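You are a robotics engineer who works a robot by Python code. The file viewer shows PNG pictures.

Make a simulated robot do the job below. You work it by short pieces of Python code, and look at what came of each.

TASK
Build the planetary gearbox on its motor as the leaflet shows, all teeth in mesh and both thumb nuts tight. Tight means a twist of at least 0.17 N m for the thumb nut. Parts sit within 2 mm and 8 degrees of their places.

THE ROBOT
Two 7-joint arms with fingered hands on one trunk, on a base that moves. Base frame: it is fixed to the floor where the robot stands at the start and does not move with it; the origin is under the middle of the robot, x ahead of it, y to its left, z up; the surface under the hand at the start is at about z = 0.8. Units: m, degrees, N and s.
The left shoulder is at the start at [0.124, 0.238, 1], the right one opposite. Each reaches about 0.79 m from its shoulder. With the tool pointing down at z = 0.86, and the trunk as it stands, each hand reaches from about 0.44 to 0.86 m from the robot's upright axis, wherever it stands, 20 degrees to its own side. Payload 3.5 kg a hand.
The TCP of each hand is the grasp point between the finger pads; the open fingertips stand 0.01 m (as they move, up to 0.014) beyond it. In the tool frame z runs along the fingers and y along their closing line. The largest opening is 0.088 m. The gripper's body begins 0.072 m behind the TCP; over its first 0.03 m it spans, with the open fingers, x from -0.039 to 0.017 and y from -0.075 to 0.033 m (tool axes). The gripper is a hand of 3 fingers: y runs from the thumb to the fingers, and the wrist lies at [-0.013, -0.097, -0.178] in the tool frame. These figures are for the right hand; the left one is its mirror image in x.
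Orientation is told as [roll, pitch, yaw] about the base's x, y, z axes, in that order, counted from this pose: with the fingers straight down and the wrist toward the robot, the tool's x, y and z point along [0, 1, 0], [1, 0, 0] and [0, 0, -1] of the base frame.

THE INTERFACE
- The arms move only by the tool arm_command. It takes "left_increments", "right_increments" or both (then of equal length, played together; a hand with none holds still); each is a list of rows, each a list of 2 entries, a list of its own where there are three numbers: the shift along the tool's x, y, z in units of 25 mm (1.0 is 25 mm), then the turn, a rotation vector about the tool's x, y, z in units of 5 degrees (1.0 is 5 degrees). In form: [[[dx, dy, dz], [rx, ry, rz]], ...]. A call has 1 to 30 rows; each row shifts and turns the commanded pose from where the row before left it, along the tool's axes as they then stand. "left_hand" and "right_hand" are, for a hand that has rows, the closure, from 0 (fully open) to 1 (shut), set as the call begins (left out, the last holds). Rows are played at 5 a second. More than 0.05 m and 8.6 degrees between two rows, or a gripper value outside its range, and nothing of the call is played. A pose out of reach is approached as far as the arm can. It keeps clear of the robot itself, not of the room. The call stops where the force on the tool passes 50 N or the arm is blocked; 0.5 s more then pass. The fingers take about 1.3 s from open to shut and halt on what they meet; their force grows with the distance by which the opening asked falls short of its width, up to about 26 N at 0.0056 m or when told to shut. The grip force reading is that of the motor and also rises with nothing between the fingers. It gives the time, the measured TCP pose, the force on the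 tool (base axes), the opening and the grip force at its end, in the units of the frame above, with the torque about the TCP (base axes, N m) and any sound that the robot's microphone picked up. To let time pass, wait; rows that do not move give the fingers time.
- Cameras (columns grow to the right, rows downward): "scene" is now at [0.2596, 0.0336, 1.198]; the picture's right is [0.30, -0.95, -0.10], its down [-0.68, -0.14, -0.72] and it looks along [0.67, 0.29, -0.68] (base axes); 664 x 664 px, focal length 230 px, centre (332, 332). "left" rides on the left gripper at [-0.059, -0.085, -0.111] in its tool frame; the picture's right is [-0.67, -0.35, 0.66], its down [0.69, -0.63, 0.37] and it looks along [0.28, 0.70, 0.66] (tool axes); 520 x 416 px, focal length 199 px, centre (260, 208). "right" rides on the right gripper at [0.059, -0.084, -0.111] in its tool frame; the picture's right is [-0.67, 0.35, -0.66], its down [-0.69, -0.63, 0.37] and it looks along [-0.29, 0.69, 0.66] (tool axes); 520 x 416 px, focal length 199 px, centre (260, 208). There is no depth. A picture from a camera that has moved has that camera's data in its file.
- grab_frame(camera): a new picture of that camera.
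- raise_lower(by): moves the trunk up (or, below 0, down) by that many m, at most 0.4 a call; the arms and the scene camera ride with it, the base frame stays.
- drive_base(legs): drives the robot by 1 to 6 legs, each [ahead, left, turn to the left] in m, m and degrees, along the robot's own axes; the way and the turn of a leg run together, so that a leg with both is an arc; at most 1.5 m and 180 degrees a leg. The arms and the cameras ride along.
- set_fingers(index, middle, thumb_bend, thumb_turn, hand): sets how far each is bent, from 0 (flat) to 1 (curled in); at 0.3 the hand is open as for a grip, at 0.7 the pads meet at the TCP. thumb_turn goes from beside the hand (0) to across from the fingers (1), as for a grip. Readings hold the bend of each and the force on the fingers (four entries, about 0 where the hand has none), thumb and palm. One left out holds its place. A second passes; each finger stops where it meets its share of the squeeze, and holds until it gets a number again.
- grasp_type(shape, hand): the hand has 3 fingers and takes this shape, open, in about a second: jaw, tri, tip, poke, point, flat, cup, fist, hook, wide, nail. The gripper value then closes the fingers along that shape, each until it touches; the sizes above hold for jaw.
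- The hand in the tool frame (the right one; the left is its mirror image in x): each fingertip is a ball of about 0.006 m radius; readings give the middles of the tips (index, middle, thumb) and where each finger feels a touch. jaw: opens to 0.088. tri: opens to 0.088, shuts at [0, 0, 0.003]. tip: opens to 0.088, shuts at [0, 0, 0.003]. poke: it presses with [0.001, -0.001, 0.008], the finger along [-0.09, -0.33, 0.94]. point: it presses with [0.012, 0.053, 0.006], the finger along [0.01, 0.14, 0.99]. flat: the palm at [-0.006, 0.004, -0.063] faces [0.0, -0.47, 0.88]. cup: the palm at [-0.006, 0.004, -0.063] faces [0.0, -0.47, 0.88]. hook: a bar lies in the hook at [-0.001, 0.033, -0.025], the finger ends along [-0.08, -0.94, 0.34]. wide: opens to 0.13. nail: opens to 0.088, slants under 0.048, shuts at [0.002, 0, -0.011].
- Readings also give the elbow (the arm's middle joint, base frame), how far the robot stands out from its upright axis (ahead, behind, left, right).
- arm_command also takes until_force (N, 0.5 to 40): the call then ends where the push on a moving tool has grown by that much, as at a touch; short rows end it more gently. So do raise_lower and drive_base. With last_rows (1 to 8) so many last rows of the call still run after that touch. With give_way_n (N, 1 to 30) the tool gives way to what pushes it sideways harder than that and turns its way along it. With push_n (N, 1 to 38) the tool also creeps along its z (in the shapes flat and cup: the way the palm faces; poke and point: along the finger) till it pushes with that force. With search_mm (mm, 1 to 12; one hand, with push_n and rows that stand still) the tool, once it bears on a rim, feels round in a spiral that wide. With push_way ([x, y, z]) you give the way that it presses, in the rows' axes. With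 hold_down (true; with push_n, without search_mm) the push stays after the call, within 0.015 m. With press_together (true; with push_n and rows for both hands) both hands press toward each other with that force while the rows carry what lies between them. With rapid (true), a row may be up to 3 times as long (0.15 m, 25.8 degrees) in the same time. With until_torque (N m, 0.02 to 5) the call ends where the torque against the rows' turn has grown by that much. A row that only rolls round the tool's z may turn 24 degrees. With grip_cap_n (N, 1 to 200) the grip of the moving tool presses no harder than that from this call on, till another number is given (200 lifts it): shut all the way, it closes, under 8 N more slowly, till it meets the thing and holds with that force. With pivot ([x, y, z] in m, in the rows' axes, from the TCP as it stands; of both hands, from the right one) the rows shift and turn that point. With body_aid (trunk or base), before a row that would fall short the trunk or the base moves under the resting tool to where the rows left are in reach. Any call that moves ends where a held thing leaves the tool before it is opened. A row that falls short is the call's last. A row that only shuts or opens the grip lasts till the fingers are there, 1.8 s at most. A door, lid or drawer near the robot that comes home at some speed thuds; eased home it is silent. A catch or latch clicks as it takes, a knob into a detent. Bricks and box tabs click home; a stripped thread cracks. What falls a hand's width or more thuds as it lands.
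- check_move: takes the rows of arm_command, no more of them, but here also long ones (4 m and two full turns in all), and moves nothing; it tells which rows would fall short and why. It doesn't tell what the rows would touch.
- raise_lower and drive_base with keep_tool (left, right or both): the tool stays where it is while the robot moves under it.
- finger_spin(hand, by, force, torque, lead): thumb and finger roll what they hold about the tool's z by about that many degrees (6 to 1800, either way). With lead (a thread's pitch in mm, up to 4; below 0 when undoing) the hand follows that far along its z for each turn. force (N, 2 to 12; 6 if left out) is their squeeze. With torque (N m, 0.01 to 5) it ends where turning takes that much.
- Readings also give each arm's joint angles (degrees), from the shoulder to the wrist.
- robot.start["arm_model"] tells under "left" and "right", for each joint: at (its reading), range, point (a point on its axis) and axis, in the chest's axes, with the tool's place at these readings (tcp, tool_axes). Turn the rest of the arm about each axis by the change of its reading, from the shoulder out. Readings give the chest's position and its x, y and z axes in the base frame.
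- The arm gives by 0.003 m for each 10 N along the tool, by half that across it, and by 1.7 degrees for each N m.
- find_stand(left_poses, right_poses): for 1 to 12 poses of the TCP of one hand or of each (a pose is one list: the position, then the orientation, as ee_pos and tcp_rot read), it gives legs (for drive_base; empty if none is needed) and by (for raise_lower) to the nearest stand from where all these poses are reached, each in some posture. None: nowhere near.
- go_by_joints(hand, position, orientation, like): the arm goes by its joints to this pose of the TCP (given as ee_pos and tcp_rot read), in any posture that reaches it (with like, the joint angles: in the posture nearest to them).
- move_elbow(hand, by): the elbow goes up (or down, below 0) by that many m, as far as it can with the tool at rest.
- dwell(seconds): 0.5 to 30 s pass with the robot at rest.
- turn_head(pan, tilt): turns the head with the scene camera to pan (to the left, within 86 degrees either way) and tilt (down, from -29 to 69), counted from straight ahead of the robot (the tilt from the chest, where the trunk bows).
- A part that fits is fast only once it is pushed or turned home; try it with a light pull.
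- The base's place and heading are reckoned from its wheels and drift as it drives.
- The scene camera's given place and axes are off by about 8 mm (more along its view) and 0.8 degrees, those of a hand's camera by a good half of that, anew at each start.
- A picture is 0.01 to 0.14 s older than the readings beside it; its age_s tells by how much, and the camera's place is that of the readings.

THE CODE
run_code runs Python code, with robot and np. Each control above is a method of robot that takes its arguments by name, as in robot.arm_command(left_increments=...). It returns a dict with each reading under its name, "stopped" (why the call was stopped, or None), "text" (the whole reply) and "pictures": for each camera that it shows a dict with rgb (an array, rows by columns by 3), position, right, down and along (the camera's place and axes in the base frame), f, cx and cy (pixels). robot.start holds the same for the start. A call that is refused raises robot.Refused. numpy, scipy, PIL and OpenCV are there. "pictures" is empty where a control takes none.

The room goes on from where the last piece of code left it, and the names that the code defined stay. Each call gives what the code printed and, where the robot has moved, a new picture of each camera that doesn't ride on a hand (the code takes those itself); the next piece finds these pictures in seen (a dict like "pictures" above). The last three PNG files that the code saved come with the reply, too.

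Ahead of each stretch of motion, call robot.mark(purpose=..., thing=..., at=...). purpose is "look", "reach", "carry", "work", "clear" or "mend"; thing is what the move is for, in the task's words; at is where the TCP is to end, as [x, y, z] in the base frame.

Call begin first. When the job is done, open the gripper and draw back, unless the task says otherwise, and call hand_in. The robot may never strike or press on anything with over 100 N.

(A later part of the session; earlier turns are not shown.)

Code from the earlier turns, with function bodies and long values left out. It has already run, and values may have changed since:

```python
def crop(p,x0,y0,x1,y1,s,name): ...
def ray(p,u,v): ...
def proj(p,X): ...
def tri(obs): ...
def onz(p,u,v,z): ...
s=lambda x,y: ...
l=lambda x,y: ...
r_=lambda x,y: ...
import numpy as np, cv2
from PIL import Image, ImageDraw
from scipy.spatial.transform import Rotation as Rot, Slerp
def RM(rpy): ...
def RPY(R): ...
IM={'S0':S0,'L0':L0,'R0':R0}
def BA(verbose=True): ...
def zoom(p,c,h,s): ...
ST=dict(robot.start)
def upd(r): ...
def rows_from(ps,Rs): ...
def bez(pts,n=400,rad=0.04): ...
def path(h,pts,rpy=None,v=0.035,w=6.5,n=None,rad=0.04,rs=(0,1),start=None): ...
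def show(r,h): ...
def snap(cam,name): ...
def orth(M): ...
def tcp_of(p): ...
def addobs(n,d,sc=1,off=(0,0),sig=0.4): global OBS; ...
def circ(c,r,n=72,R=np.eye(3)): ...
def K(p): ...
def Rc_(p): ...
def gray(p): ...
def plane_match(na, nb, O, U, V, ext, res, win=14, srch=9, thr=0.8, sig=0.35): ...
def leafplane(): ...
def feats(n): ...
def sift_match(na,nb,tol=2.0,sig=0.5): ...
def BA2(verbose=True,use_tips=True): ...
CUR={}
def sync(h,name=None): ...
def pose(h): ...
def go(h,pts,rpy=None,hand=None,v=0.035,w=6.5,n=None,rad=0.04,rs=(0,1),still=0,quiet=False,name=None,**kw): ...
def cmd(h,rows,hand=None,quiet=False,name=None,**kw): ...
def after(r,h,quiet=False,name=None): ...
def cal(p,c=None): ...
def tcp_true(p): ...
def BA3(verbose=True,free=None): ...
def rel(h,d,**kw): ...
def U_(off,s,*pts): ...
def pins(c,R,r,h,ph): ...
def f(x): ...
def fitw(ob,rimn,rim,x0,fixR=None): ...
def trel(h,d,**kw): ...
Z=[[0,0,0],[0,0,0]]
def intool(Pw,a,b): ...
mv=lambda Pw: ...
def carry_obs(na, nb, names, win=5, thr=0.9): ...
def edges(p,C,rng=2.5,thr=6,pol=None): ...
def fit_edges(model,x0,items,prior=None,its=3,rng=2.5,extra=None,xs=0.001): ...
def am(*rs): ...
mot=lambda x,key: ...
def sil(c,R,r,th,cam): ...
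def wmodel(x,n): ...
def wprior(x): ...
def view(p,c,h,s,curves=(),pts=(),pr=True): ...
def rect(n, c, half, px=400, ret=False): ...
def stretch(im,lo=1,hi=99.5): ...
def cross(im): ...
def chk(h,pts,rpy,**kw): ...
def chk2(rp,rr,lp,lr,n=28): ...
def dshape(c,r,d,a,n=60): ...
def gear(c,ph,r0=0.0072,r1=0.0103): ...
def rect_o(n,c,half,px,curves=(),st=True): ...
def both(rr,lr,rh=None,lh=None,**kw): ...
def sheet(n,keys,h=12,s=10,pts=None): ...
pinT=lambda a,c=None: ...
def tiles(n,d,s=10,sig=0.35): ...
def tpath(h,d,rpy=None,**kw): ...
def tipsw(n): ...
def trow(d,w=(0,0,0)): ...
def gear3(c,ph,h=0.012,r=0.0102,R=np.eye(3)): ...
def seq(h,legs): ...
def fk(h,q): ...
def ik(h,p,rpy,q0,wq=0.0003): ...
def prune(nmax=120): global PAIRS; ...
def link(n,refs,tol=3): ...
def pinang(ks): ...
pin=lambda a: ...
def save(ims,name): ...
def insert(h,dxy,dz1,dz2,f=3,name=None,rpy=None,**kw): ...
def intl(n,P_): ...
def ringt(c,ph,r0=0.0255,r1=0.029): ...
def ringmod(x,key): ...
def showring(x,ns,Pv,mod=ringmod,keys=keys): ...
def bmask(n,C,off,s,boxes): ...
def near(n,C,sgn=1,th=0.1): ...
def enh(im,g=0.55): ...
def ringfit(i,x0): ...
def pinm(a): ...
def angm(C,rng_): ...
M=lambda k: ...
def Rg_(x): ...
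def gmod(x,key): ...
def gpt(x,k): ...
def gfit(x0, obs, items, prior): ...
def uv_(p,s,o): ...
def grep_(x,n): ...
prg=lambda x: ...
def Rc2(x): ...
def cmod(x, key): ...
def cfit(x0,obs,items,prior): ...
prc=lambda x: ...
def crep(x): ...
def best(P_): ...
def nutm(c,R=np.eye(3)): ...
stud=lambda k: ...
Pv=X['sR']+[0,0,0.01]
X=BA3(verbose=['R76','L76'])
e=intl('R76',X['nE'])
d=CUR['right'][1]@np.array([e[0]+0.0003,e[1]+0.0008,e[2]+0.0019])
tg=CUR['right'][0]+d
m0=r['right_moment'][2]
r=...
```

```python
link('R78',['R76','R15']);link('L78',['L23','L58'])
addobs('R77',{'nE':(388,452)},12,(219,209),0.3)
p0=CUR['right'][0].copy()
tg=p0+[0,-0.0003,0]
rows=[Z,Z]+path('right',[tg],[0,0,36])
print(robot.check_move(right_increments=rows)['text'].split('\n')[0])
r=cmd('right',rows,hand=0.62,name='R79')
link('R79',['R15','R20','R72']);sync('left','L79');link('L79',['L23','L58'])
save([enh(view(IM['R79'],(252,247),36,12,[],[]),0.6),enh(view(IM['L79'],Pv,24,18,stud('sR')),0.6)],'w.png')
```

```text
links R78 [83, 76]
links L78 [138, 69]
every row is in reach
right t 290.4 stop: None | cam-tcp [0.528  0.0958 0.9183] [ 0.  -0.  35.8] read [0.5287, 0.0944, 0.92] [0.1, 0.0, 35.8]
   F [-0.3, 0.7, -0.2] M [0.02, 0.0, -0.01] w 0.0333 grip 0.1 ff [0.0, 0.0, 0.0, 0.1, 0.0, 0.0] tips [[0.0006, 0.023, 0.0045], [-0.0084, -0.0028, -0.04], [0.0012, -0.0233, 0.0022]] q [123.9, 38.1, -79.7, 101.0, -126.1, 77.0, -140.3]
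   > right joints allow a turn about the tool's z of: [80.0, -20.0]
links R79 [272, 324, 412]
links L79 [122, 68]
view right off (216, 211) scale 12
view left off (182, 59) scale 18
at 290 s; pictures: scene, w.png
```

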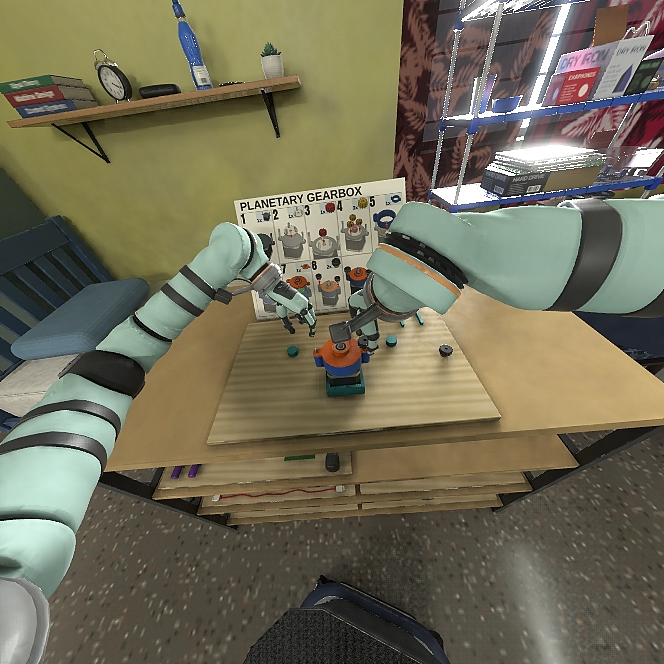

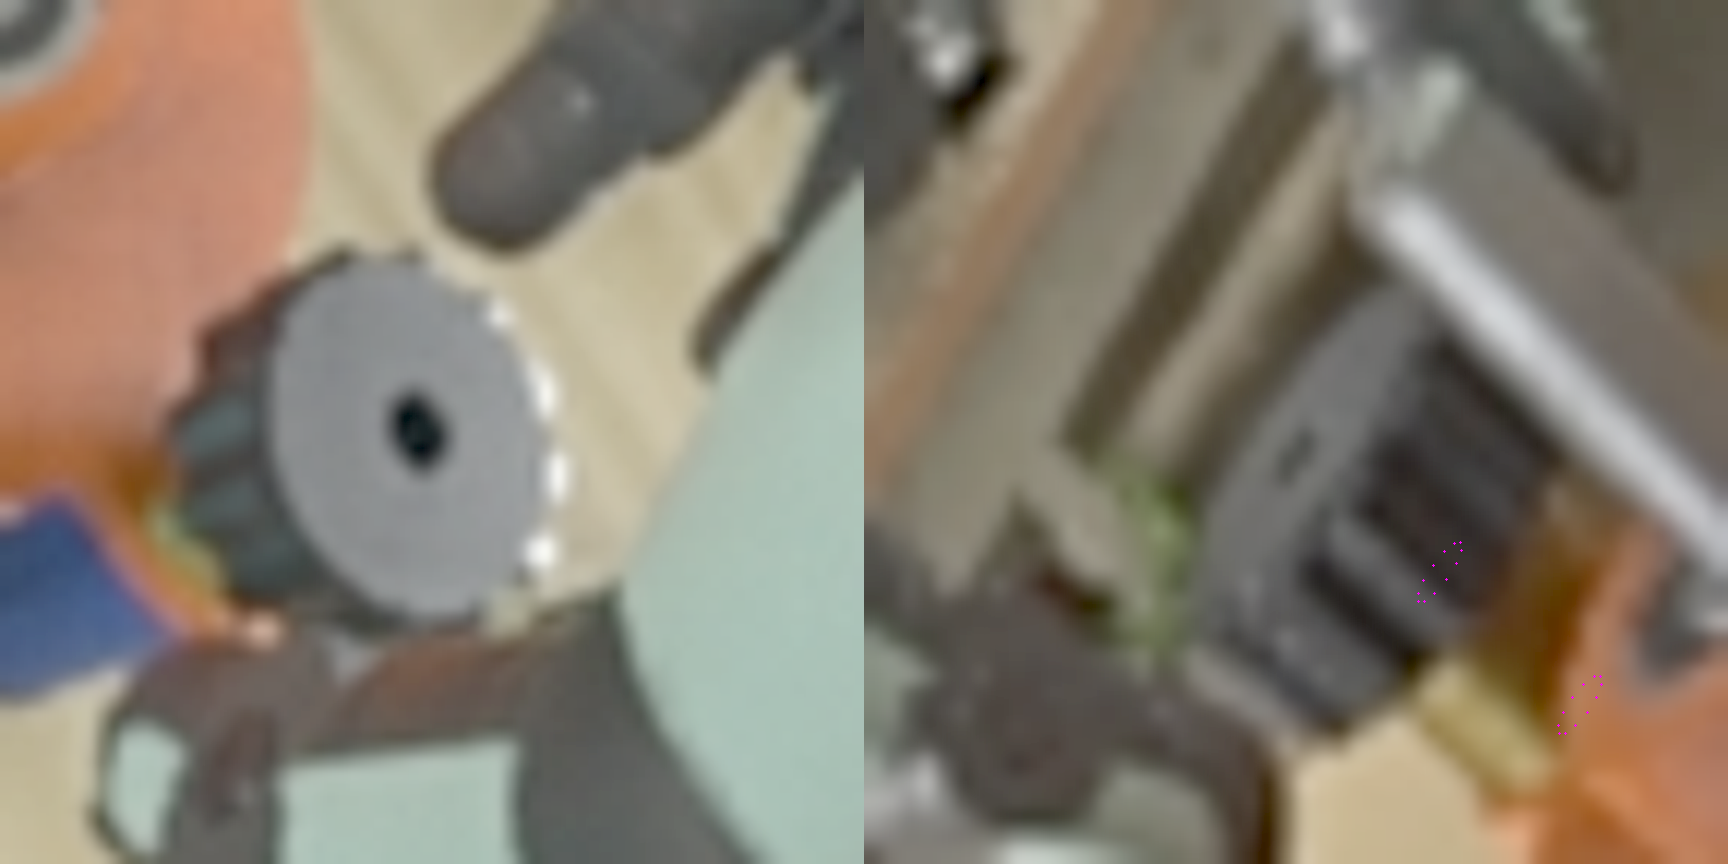

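```python
addobs('R79',{'nF':(419,430)},12,(216,211),0.3);addobs('L79',{'nF':(1297-864,455)},18,(182,59),0.4)
addobs('R78',{'nF':(411,474)},12,(219,210),0.3);addobs('L78',{'nF':(1296-864,453)},18,(182,58),0.4)
X=BA3(verbose=['R77','R78','R79'])
for k in('nE','nF'): print(X[k],np.round((X[k]-X['sR'])*1000,1))
for n,k in(('R77','nE'),('R78','nF'),('R79','nF')): print(n,np.round(intl(n,X[k])*1000,1))
```

```text
scene [ 2.7 -2.4  4. ] [ 0.17 -0.8  -0.39] sd [0.6 0.8 0.7] [0.07 0.07 0.06]
left [-1.5 -0.6 -1. ] [ 0.49  0.4  -0.25] sd [0.6 0.4 0.6] [0.05 0.04 0.04]
right [4.2 0.5 4.3] [ 0.17 -0.29  0.42] sd [0.6 0.3 0.6] [0.05 0.04 0.05]
dz -0.0001 named rms 0.35029892242264715 pairs 25108 0.2146334764364036 tips [-0.2 -0.5  0.3 -0.1 -0.1 -0.2  0.2  0.8  0.2  0.2 -0.7 -0.9 -0.6  0.7  0.4 -0.1 -1.  -0.5 -0.4 -2. ]
  R77 [0.5 0.4 0.6] [ 0.02 -0.08 -0.04] [0.5286 0.0951 0.9174]
  R78 [ 1.1 -0.5 -0.4] [ 0.03 -0.02  0.32] [0.5301 0.097  0.9174]
  R79 [-0.4 -0.4  1. ] [ 0.11  0.09 -0.4 ] [0.5274 0.0949 0.9192]
[0.5276 0.095  0.9195] [-1.2  0.4  8.9]
[0.5285 0.0946 0.9185] [-0.3 -0.   7.9]
R77 [ 0.3 -1.  -2.1]
R78 [-2.8 -0.7 -1.1]
R79 [-0.9  0.8  0.7]
at 290 s; pictures: none, as the robot has not moved
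```

```python
r=cmd('right',[trow([-0.00035,0.0006,0.0012])]*2,quiet=True)
r=cmd('right',[Z]*4,hand=1.0,grip_cap_n=22)
def tighten(h,n=28,step=1.6,T=0.22,comp=(-0.033,-0.021,0.02),name=None):
    R_=CUR[h][1].copy();rows=[]
    for i in range(n):
        rows.append(trow(R_.T@(np.array(comp)*step/1000),[0,0,step]));R_=R_@Rot.from_euler('z',step,degrees=True).as_matrix()
    return cmd(h,rows,until_torque=T,name=name)
if r['right_finger_force']>16 and np.linalg.norm(r['right_ft_force'])<5:
    r=tighten('right',name='R80')
    ms=[r['right_moment'][2]]
    for i in range(2):
        r=upd(robot.dwell(seconds=0.5));ms.append(r['right_moment'][2])
    print(ms,r['right_finger forces'],r['right_fingertips'])
    sync('left','L80')
    save([enh(view(IM['R80'],(252,247),36,12,[],[]),0.6),enh(view(IM['L80'],Pv,24,18,stud('sR')),0.6)],'w.png')
```

```text
right t 292.8 stop: None | cam-tcp [0.5288 0.0957 0.9163] [ 0.2 -0.  35.7] read [0.5289, 0.0942, 0.9174] [0.1, 0.0, 35.7]
   F [-0.2, 0.2, -0.1] M [0.03, 0.0, -0.02] w 0.0167 grip 21.8 ff [20.9, 0.0, 0.0, 0.0, 21.4, 0.1] tips [[0.0004, 0.0144, 0.0026], [-0.0083, -0.0035, -0.0461], [0.001, -0.0171, 0.0019]] q [123.6, 38.0, -79.9, 100.8, -126.3, 76.8, -140.1]
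   > left_mean force: [0.03, 0.06, 0.06]
   > right_mean force: [-0.05, 0.35, 0.11]
   > right_touch: [[0.0003, 0.0117, 0.0032], -, [0.0007, -0.0127, 0.0026]]
   > right joints allow a turn about the tool's z of: [80.0, -20.0]
right t 298.2 stop: stopped in row 16 (right hand): the torque grew by the amount asked; the commanded pose is now the measured one | cam-tcp [0.5298 0.0947 0.9156] [ 0.4  0.2 12.4] read [0.5292, 0.0942, 0.9161] [0.3, 0.1, 12.4]
   F [2.2, 1.7, -0.4] M [0.05, -0.03, 0.21] w 0.0167 grip 22.7 ff [24.1, 0.1, 0.0, 0.0, 21.9, 0.0] tips [[0.0024, 0.0143, 0.0037], [-0.0075, -0.0018, -0.0498], [0.0005, -0.017, 0.0019]] q [129.6, 33.1, -84.6, 99.4, -132.6, 90.5, -119.9]
   > right_touch: [[0.0013, 0.0116, 0.0039], -, [0.0003, -0.0125, 0.002]]
   > right joints allow a turn about the tool's z of: [60.0, -50.0]
   > stopped in row 16 (right hand): the torque grew by the amount asked; the commanded pose is now the measured one
[0.21, -0.03, 0.0] [15.5, 0.1, 0.1, 0.0, 0.0, 0.0] [[0.002, -0.0011, 0.0005], [-0.0075, -0.0018, -0.0498], [0.0101, 0.0079, -0.0057]]
view right off (216, 211) scale 12
view left off (182, 58) scale 18
at 300 s; pictures: scene, w.png
```

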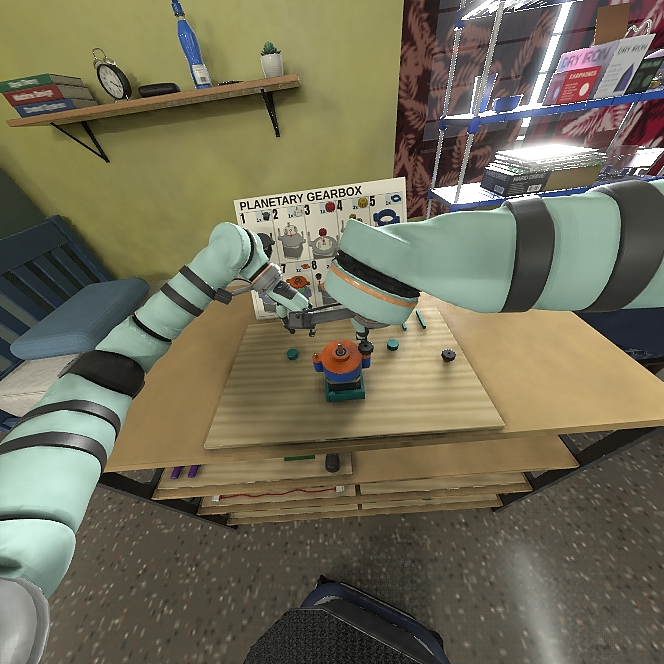

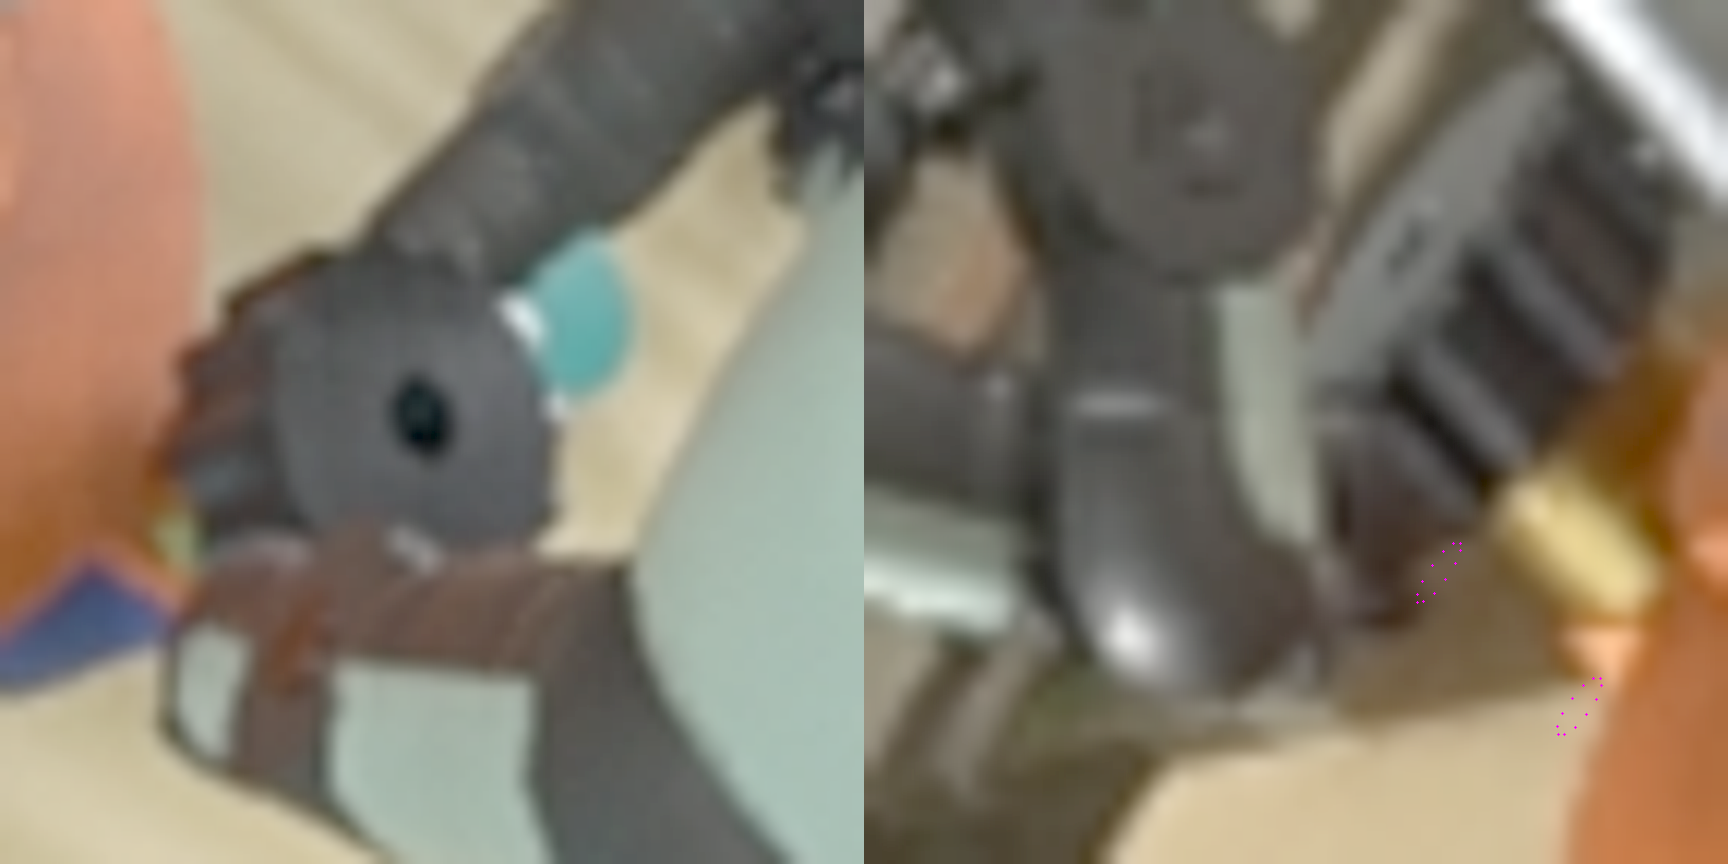

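```python
sync('right','R81');sync('left','L81');snap('scene','S81')
print({k:v for k,v in ST.items() if k.startswith('right_') or k.startswith('robot') or k.startswith('chest') or k=='time_s'})
up=lambda n,s:np.array(Image.fromarray(IM[n]['rgb']).resize((int(IM[n]['rgb'].shape[1]*s),int(IM[n]['rgb'].shape[0]*s)),Image.BICUBIC))
save([enh(up('R81',1.7),0.7),enh(up('L81',1.7),0.7)],'a.png')
save([enh(view(IM['R81'],(252,247),60,7,[],tipsw('R81')),0.6),enh(view(IM['L81'],(210,75),50,9,[],tipsw('R81')),0.6)],'b.png')
snap('scene','S81')
save([view(IM['S72'],(355,375),150,3),view(IM['S81'],(355,375),150,3)],'c.png')
```

```text
{'time_s': 299.5, 'right_ee_pos': [0.5312, 0.0934, 0.9163], 'right_tcp_rot': [0.3, 0.2, 12.0], 'right_ft_force': [7.2, 2.0, -0.4], 'right_moment': [0.05, 0.01, 0.0], 'right_width': 0.0117, 'right_finger_force': 22.3, 'right_shape': 'tip', 'right_bend': [0.73, 1.0, 0.8, 1.0], 'right_finger forces': [15.5, 0.1, 0.1, 0.0, 0.0, 0.0], 'right_fingertips': [[0.002, -0.0011, 0.0005], [-0.0075, -0.0018, -0.0498], [0.0101, 0.0079, -0.0057]], 'right_joint angles': [129.7, 32.9, -84.7, 99.0, -132.6, 90.7, -119.8], 'right_elbow': [0.4128, -0.2271, 1.1327], 'robot x, y, heading': [-0.0007, -0.0005, 0.2], 'chest position': [0.0754, 0.0017, 1.0053], 'chest axes': [[0.9423, -0.0006, -0.3347], [0.0, 1.0, -0.0018], [0.3347, 0.0017, 0.9423]], 'right_mean force': [6.38, 2.11, -1.8], 'right_touch': [[0.0042, 0.0018, -0.0033], None, None]}
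view right off (192, 187) scale 7
view left off (160, 25) scale 9
view scene off (205, 225) scale 3
view scene off (205, 225) scale 3
at 305 s; pictures: a.png, b.png, c.png
```

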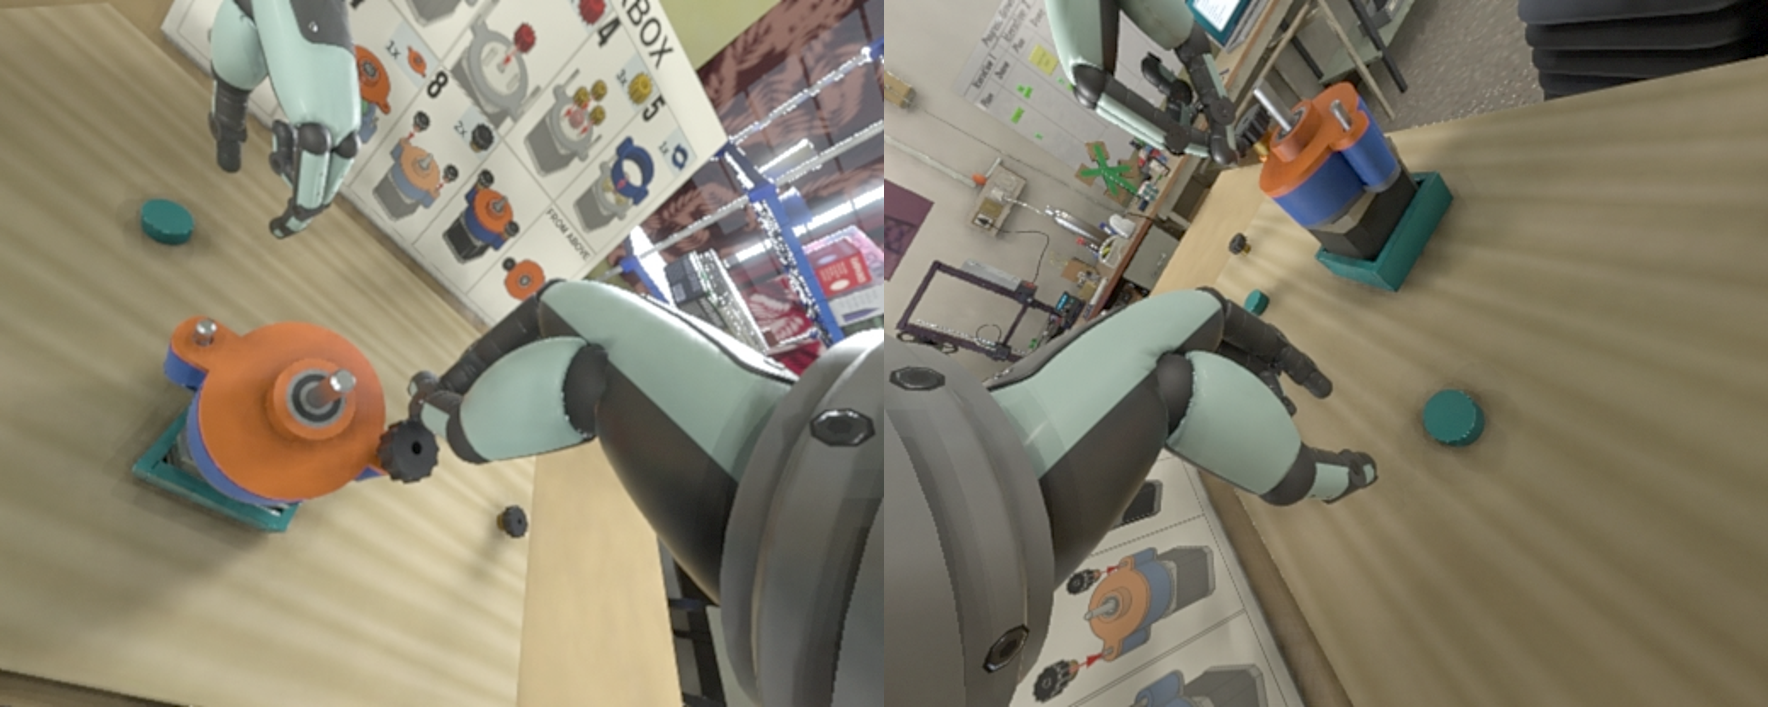

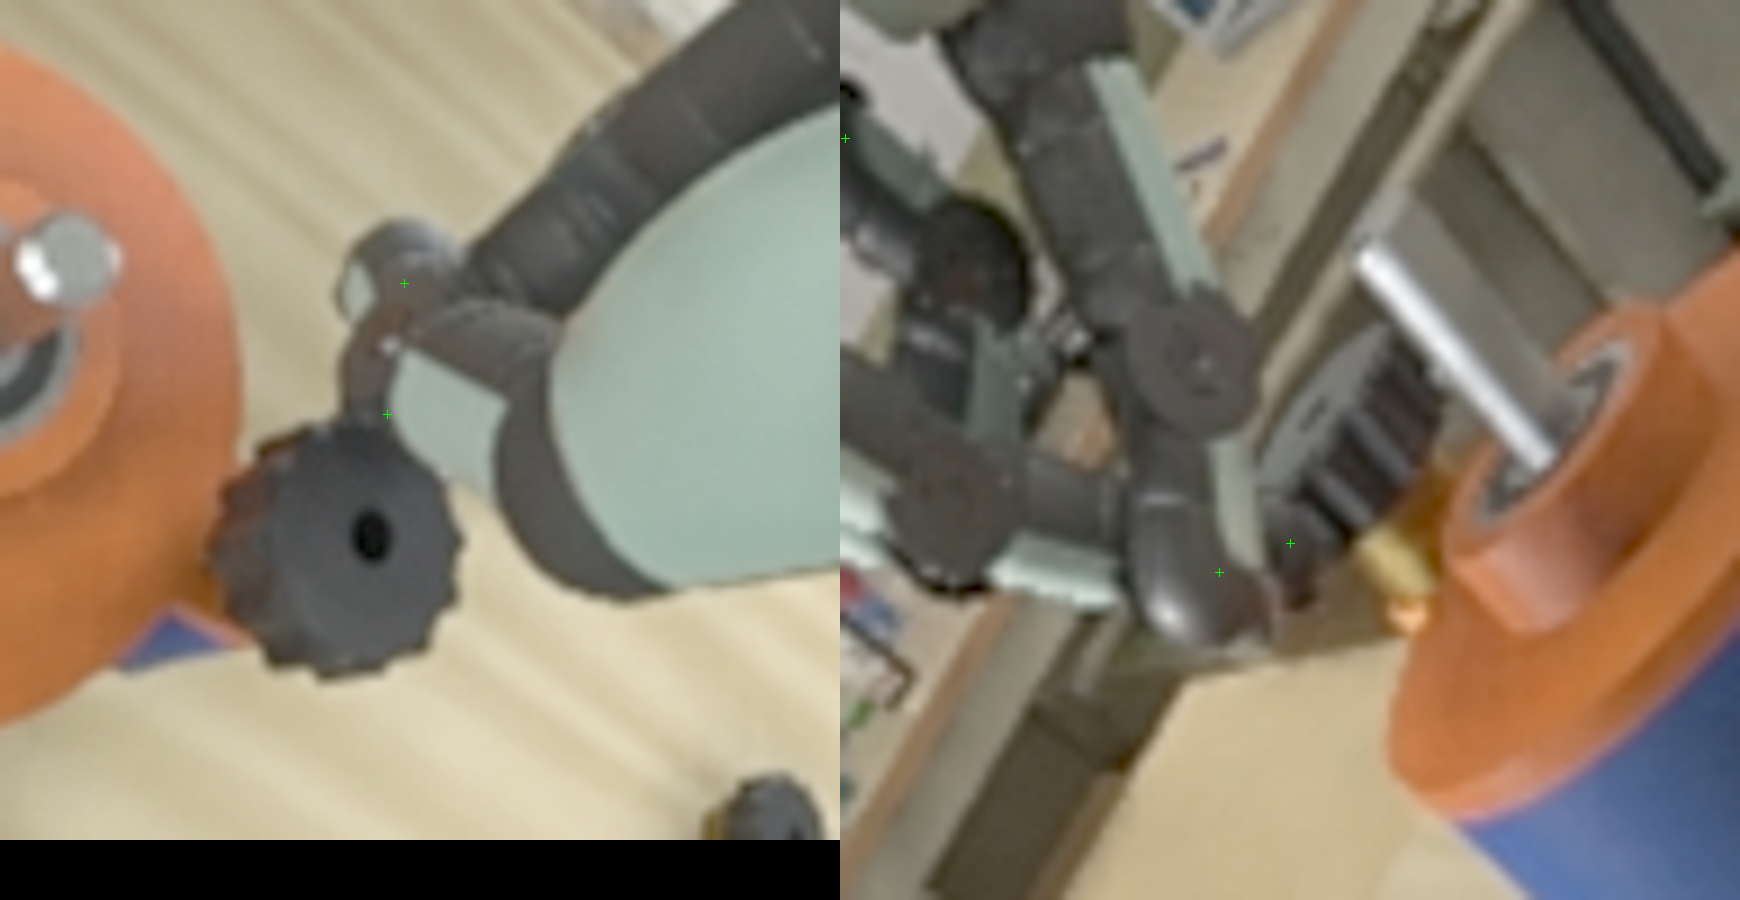

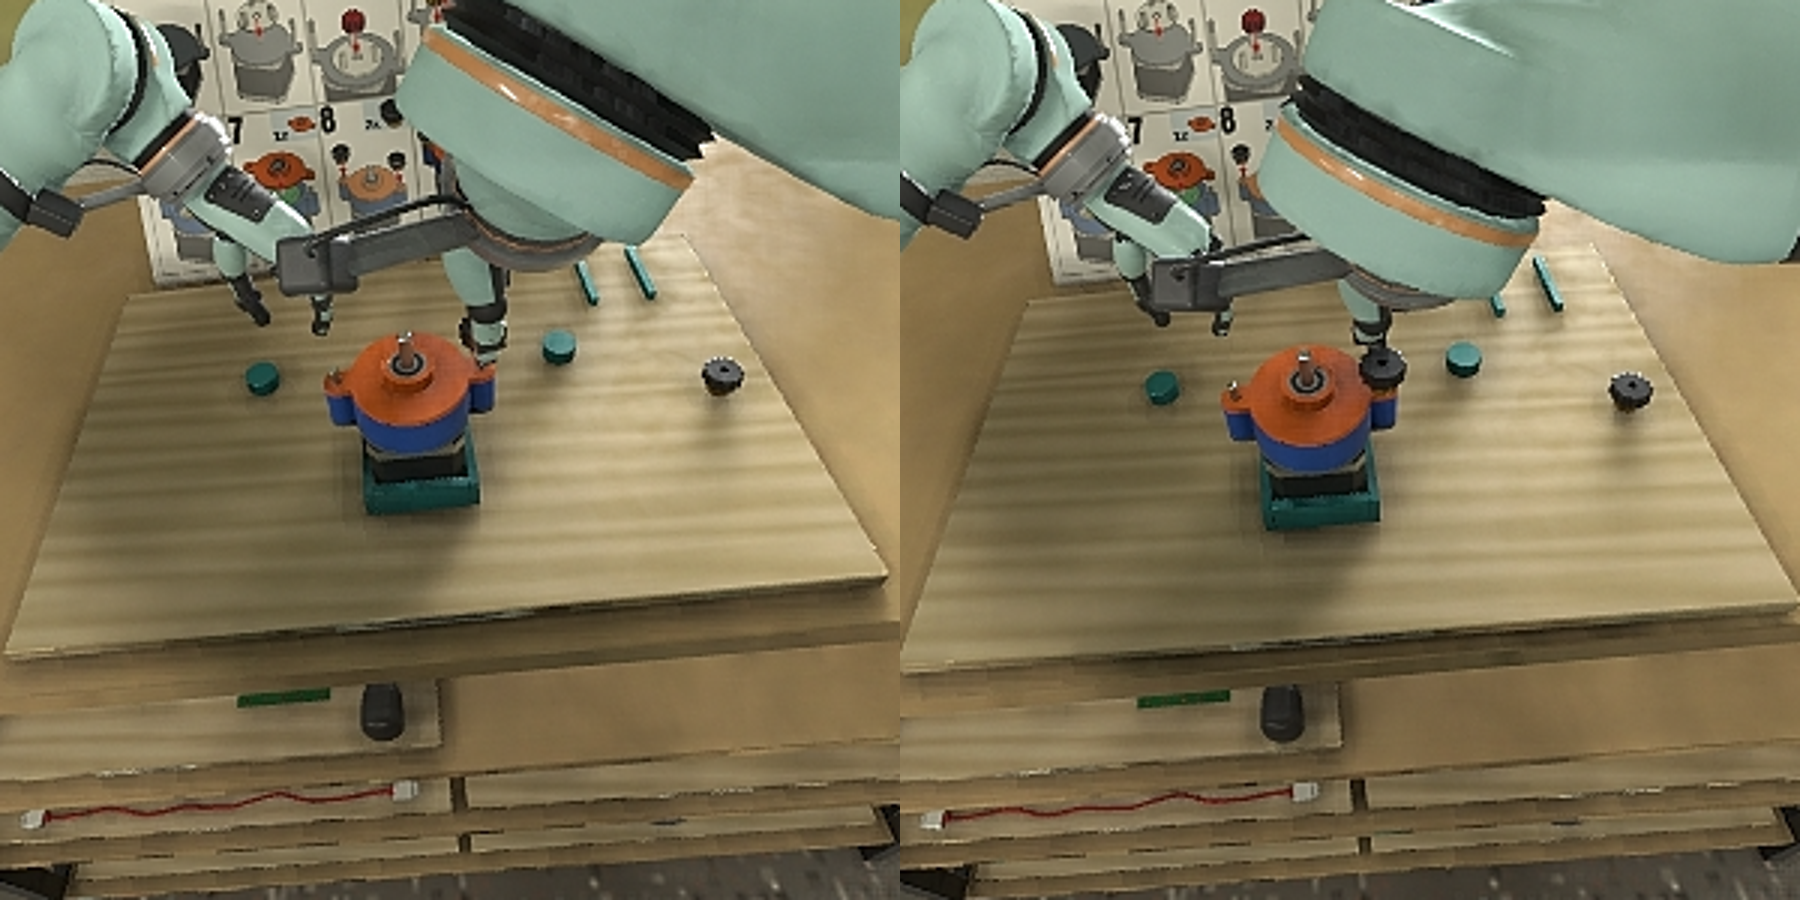

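```python
link('R81',['R15','R20','R29']);link('L81',['L23','L58']);link('S81',['S52','S72'])
addobs('R81',{'oT2':(70,258),'nR2':(371,535)},7,(192,187),0.35)
addobs('R81',{'sL2':(205,327),'nut3':(517,522)},1.7,(0,0),1.0)
addobs('L81',{'oT2':(1378-840,212),'nR2':(1315-840,412)},9,(160,25),0.45)
addobs('L81',{'sL2':(1337-884,104),'nut3':(1236-884,241)},1.7,(0,0),1.0)
addobs('S81',{'oT2':(404,355),'nR2':(483,365),'nut3':(733,384),'sL2':(332,384)},3,(205,225),0.8)
X=BA3(verbose=['R81','L81','S81'])
for a,b in(('oT','oT2'),('sL','sL2'),('nF','nR2'),('nut1c','nut3')): print(b,X[b],np.round((X[b]-X[a])*1000,1))
print(np.round(intl('R81',X['nR2'])*1000,1))
save(sheet('R81',['sL2','nut3'],h=14,s=14)+sheet('L81',['sL2','nut3'],h=14,s=14),'a.png');save(sheet('S81',['sL2','nut3','oT2','nR2'],h=12,s=16),'b.png')
```

```text
links R81 [447, 235, 11]
links L81 [119, 67]
links S81 [18, 1]
scene [ 2.7 -2.4  4. ] [ 0.18 -0.8  -0.39] sd [0.6 0.8 0.7] [0.07 0.07 0.06]
left [-1.5 -0.6 -0.9] [ 0.49  0.4  -0.25] sd [0.6 0.4 0.6] [0.05 0.04 0.04]
right [4.2 0.5 4.3] [ 0.17 -0.29  0.42] sd [0.6 0.3 0.6] [0.05 0.04 0.05]
dz -0.0001 named rms 0.35274592350180817 pairs 25564 0.21618260151415533 tips [-0.2 -0.5  0.3 -0.1 -0.1 -0.2  0.2  0.8  0.2  0.2 -0.7 -0.9 -0.6  0.7  0.4 -0.1 -1.1 -0.5 -0.4 -2. ]
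  L81 [-0.9  0.1 -1. ] [-0.    0.05  0.13] [0.5828 0.2479 0.856 ]
  R81 [ 1.   0.  -1.1] [-0.01 -0.03 -0.03] [0.5309 0.0945 0.9156]
  S81 [-0.2  0.3  0.3] [-0.   -0.02 -0.02] 
oT2 [0.5014 0.1289 0.9319] [-12.3  -3.9   1. ]
sL2 [0.488  0.1682 0.911 ] [-11.5  -3.    0.6]
nR2 [0.5159 0.0909 0.9193] [-12.6  -3.7   0.7]
nut3 [ 0.6104 -0.0512  0.83  ] [-12.5  -4.2  -1.2]
[ -0.4 -15.4  -3.6]
sL2 (107, 178); nut3 (291, 293); 
sL2 (252, 47); nut3 (193, 128); 
sL2 (304, 342); nut3 (437, 342); oT2 (328, 331); nR2 (354, 334);
at 305 s; pictures: a.png, b.png
```

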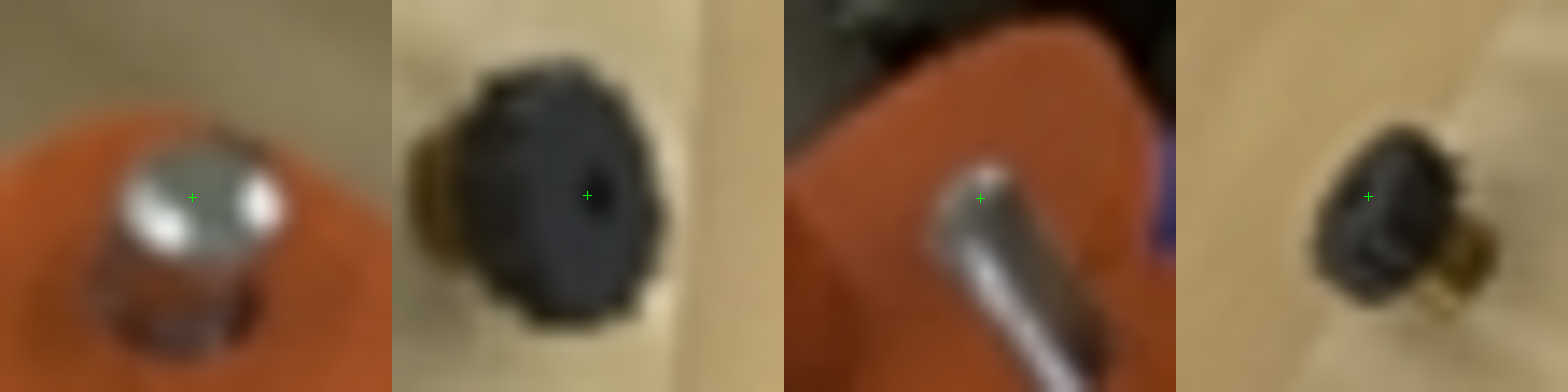

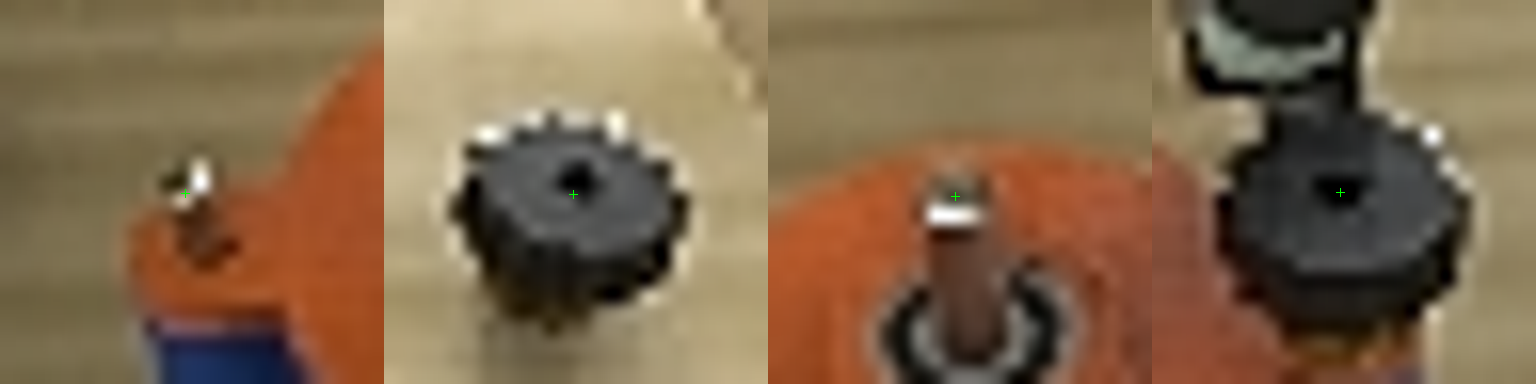

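```python
tiles('R81',{'sL2':((107,178),(205,198)),'nut3':((291,293),(597-392,192))},s=14)
tiles('L81',{'sL2':((252,47),(968-784,200)),'nut3':((193,128),(1362-1176,190))},s=14,sig=0.5)
tiles('S81',{'sL2':((304,342),(186,182)),'nut3':((437,342),(578-384,180)),'oT2':((328,331),(955-768,192)),'nR2':((354,334),(1340-1152,189))},s=16,sig=0.4)
X=BA3(verbose=False);n3=X['nut3'];print(n3,X['sL2'])
p0,R0_=CUR['right'][0].copy(),CUR['right'][1].copy()
a=p0+R0_@np.array([0,0.008,0]);b=a+R0_@np.array([0,0.006,-0.022])
robot.mark(purpose="mend",thing="thumb nut",at=b.tolist())
r=go('right',[a,b],None,n=6,rad=0.004,grip_cap_n=3)
hv=np.r_[n3[:2],0.853]
pts=[np.array([0.57,0.03,0.935]),np.r_[n3[:2],0.885],hv]
c=chk('right',pts+[hv-[0,0,0.024]],[0,0,21]);print(c)
if c.startswith('every'):
    robot.mark(purpose="reach",thing="second thumb nut",at=[n3[0],n3[1],0.83])
    r=go('right',pts,[0,0,21],hand=0.56,name='R82')
    sync('left','L82');snap('scene','S82')
    link('R82',['R81','R15','R20','R29']);link('L82',['L23','L58']);link('S82',['S52','S72','S81'])
    save([enh(view(IM['R82'],n3,50,9,nutm(n3),tipsw('R82')),0.7),enh(view(IM['L82'],(235,90),64,7),0.7)],'w.png')
```

```text
[ 0.6106 -0.0512  0.8314] [0.4883 0.168  0.9115]
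right t 306.7 stop: None | cam-tcp [0.5424 0.0968 0.9388] [ 0.4  0.3 11.9] read [0.5429, 0.0965, 0.9376] [0.3, 0.3, 12.1]
   F [0.2, 0.2, -0.6] M [-0.01, 0.01, 0.03] w 0.0014 grip 4.6 ff [0.0, 0.0, 0.1, 0.0, 0.0, 0.0] tips [[0.0007, 0.0058, 0.0024], [-0.0084, -0.003, -0.0395], [0.0004, -0.0045, 0.0023]] q [131.4, 32.8, -84.0, 94.5, -129.7, 90.6, -124.2]
   > right joints allow a turn about the tool's z of: [60.0, -40.0]
every row is in reach
right t 308.7 stop: None | cam-tcp [ 0.6122 -0.0524  0.852 ] [ 0.1 -0.3 20.9] read [0.6133, -0.0523, 0.853] [0.1, -0.3, 21.1]
   F [0.4, -0.2, -0.4] M [-0.02, 0.02, -0.03] w 0.0353 grip 0.0 ff [0.0, 0.1, 0.0, 0.0, 0.0, 0.0] tips [[-0.0002, 0.0254, 0.0045], [-0.0072, -0.0031, -0.0402], [0.0002, -0.0269, 0.0019]] q [113.6, 55.4, -86.3, 103.3, -131.1, 68.9, -137.0]
   > right joints allow a turn about the tool's z of: [140.0, -20.0]
links R82 [95, 56, 46, 0]
links L82 [131, 80]
links S82 [1, 0, 4]
view right off (182, 203) scale 9
view left off (171, 26) scale 7
at 309 s; pictures: scene, w.png
```

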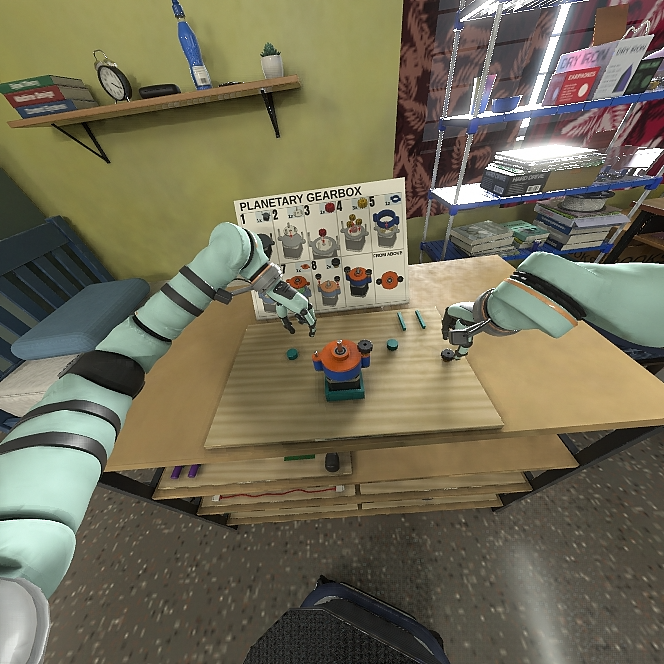

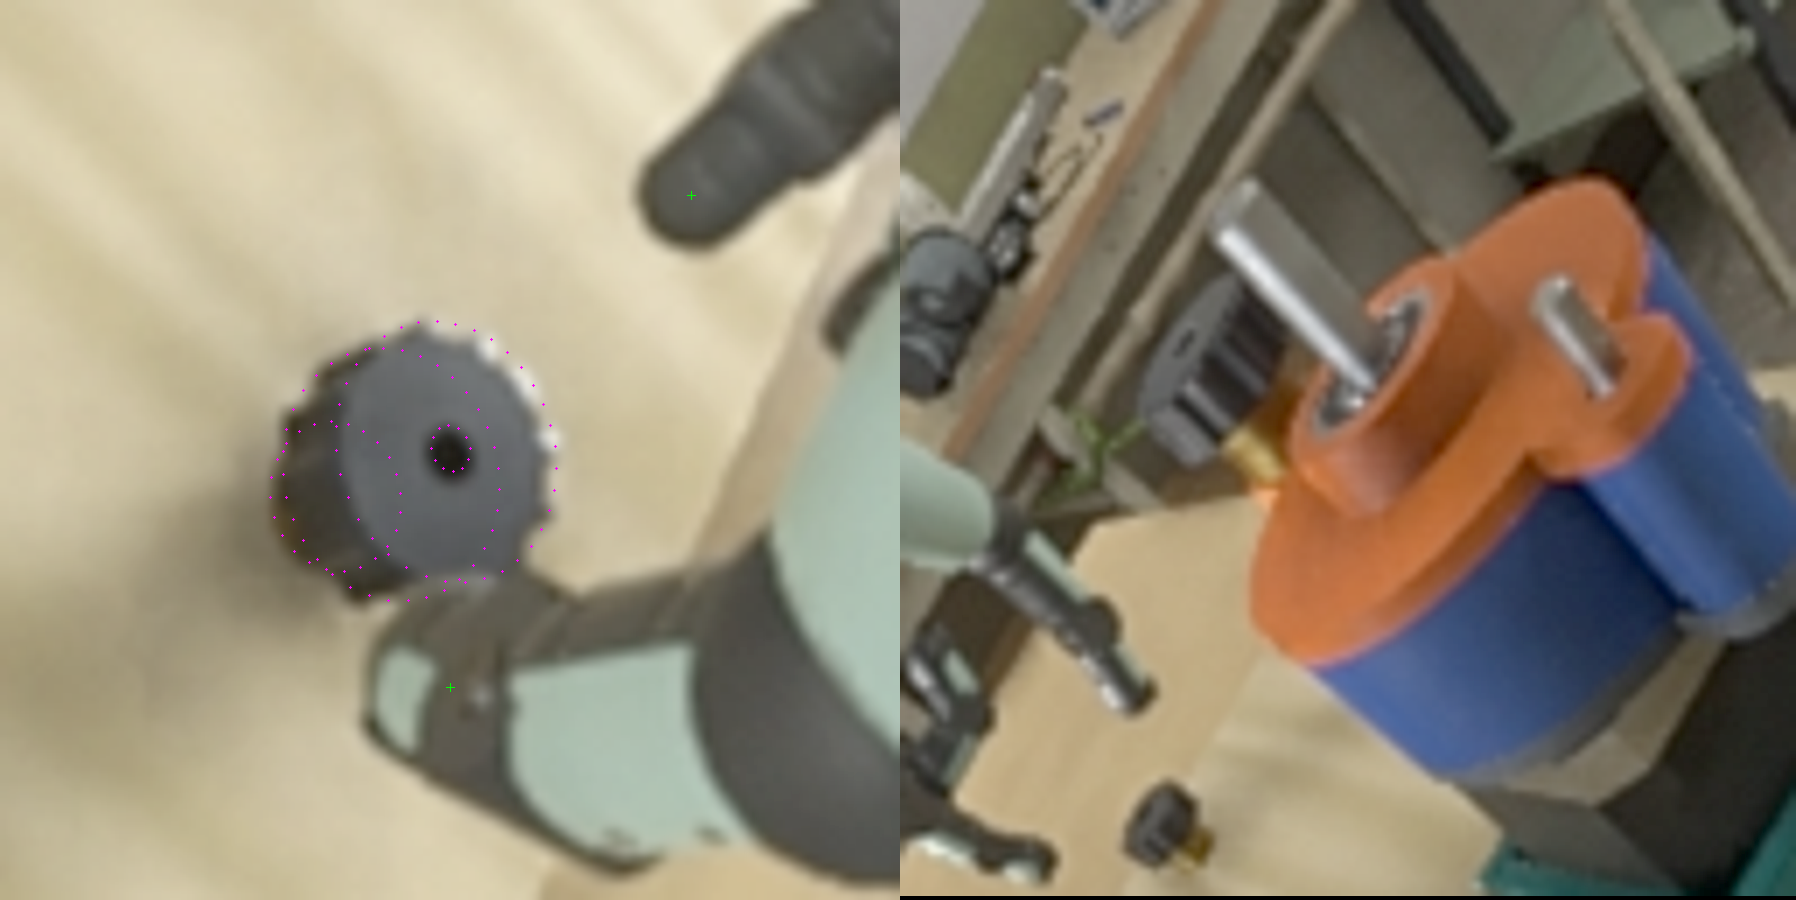

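```python
addobs('R82',{'nut3':(451,452)},9,(182,203),0.3)
addobs('L82',{'oT3':(1234-900,200),'nR3':(1187-900,340),'sL3':(1548-900,293)},7,(171,26),0.5)
X=BA3(verbose=['R82','L82'])
e=intl('R82',X['nut3']);print(X['nut3'],np.round(e*1000,1))
d=np.array([e[0]+0.0001,e[1]+0.0005,e[2]+0.002])
if np.linalg.norm(d[:2])<0.005:
    r=trel('right',d,n=5,name='R83')
    link('R83',['R82','R81'])
    save([enh(view(IM['R83'],(252,247),36,12,nutm(X['nut3']),tipsw('R83')),0.7)],'w.png')
```

```text
scene [ 2.7 -2.3  4. ] [ 0.18 -0.8  -0.39] sd [0.6 0.8 0.7] [0.07 0.07 0.05]
left [-1.5 -0.6 -1. ] [ 0.49  0.41 -0.25] sd [0.6 0.4 0.6] [0.05 0.04 0.04]
right [4.2 0.5 4.3] [ 0.17 -0.29  0.42] sd [0.6 0.3 0.6] [0.05 0.04 0.05]
dz -0.0001 named rms 0.3476880564105169 pairs 25966 0.21733974200927766 tips [-0.2 -0.5  0.3 -0.1 -0.  -0.2  0.2  0.8  0.2  0.2 -0.7 -0.9 -0.6  0.7  0.4 -0.1 -1.  -0.5 -0.4 -2.1]
  L82 [ 1.1 -0.3  0.2] [0.21 0.   0.03] [0.5824 0.2465 0.8564]
  R82 [0.  0.5 0.8] [-0.04  0.05  0.05] [ 0.6122 -0.0519  0.8527]
[ 0.6108 -0.0511  0.8315] [ 1.2 -1.1 21.2]
right t 310.0 stop: None | cam-tcp [ 0.6114 -0.0524  0.8282] [ 0.1 -0.2 20.8] read [0.6113, -0.0507, 0.8289] [0.1, -0.3, 21.1]
   F [-0.4, 0.3, 0.6] M [0.06, -0.02, -0.03] w 0.0353 grip 0.1 ff [0.0, 0.0, 0.1, 0.0, 0.0, 0.0] tips [[-0.0002, 0.0254, 0.0045], [-0.0072, -0.0031, -0.0402], [0.0002, -0.0269, 0.0019]] q [111.3, 54.4, -87.2, 103.5, -134.0, 67.5, -134.4]
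   > right joints allow a turn about the tool's z of: [150.0, -20.0]
links R83 [468, 64]
view right off (216, 211) scale 12
at 310 s; pictures: scene, w.png
```

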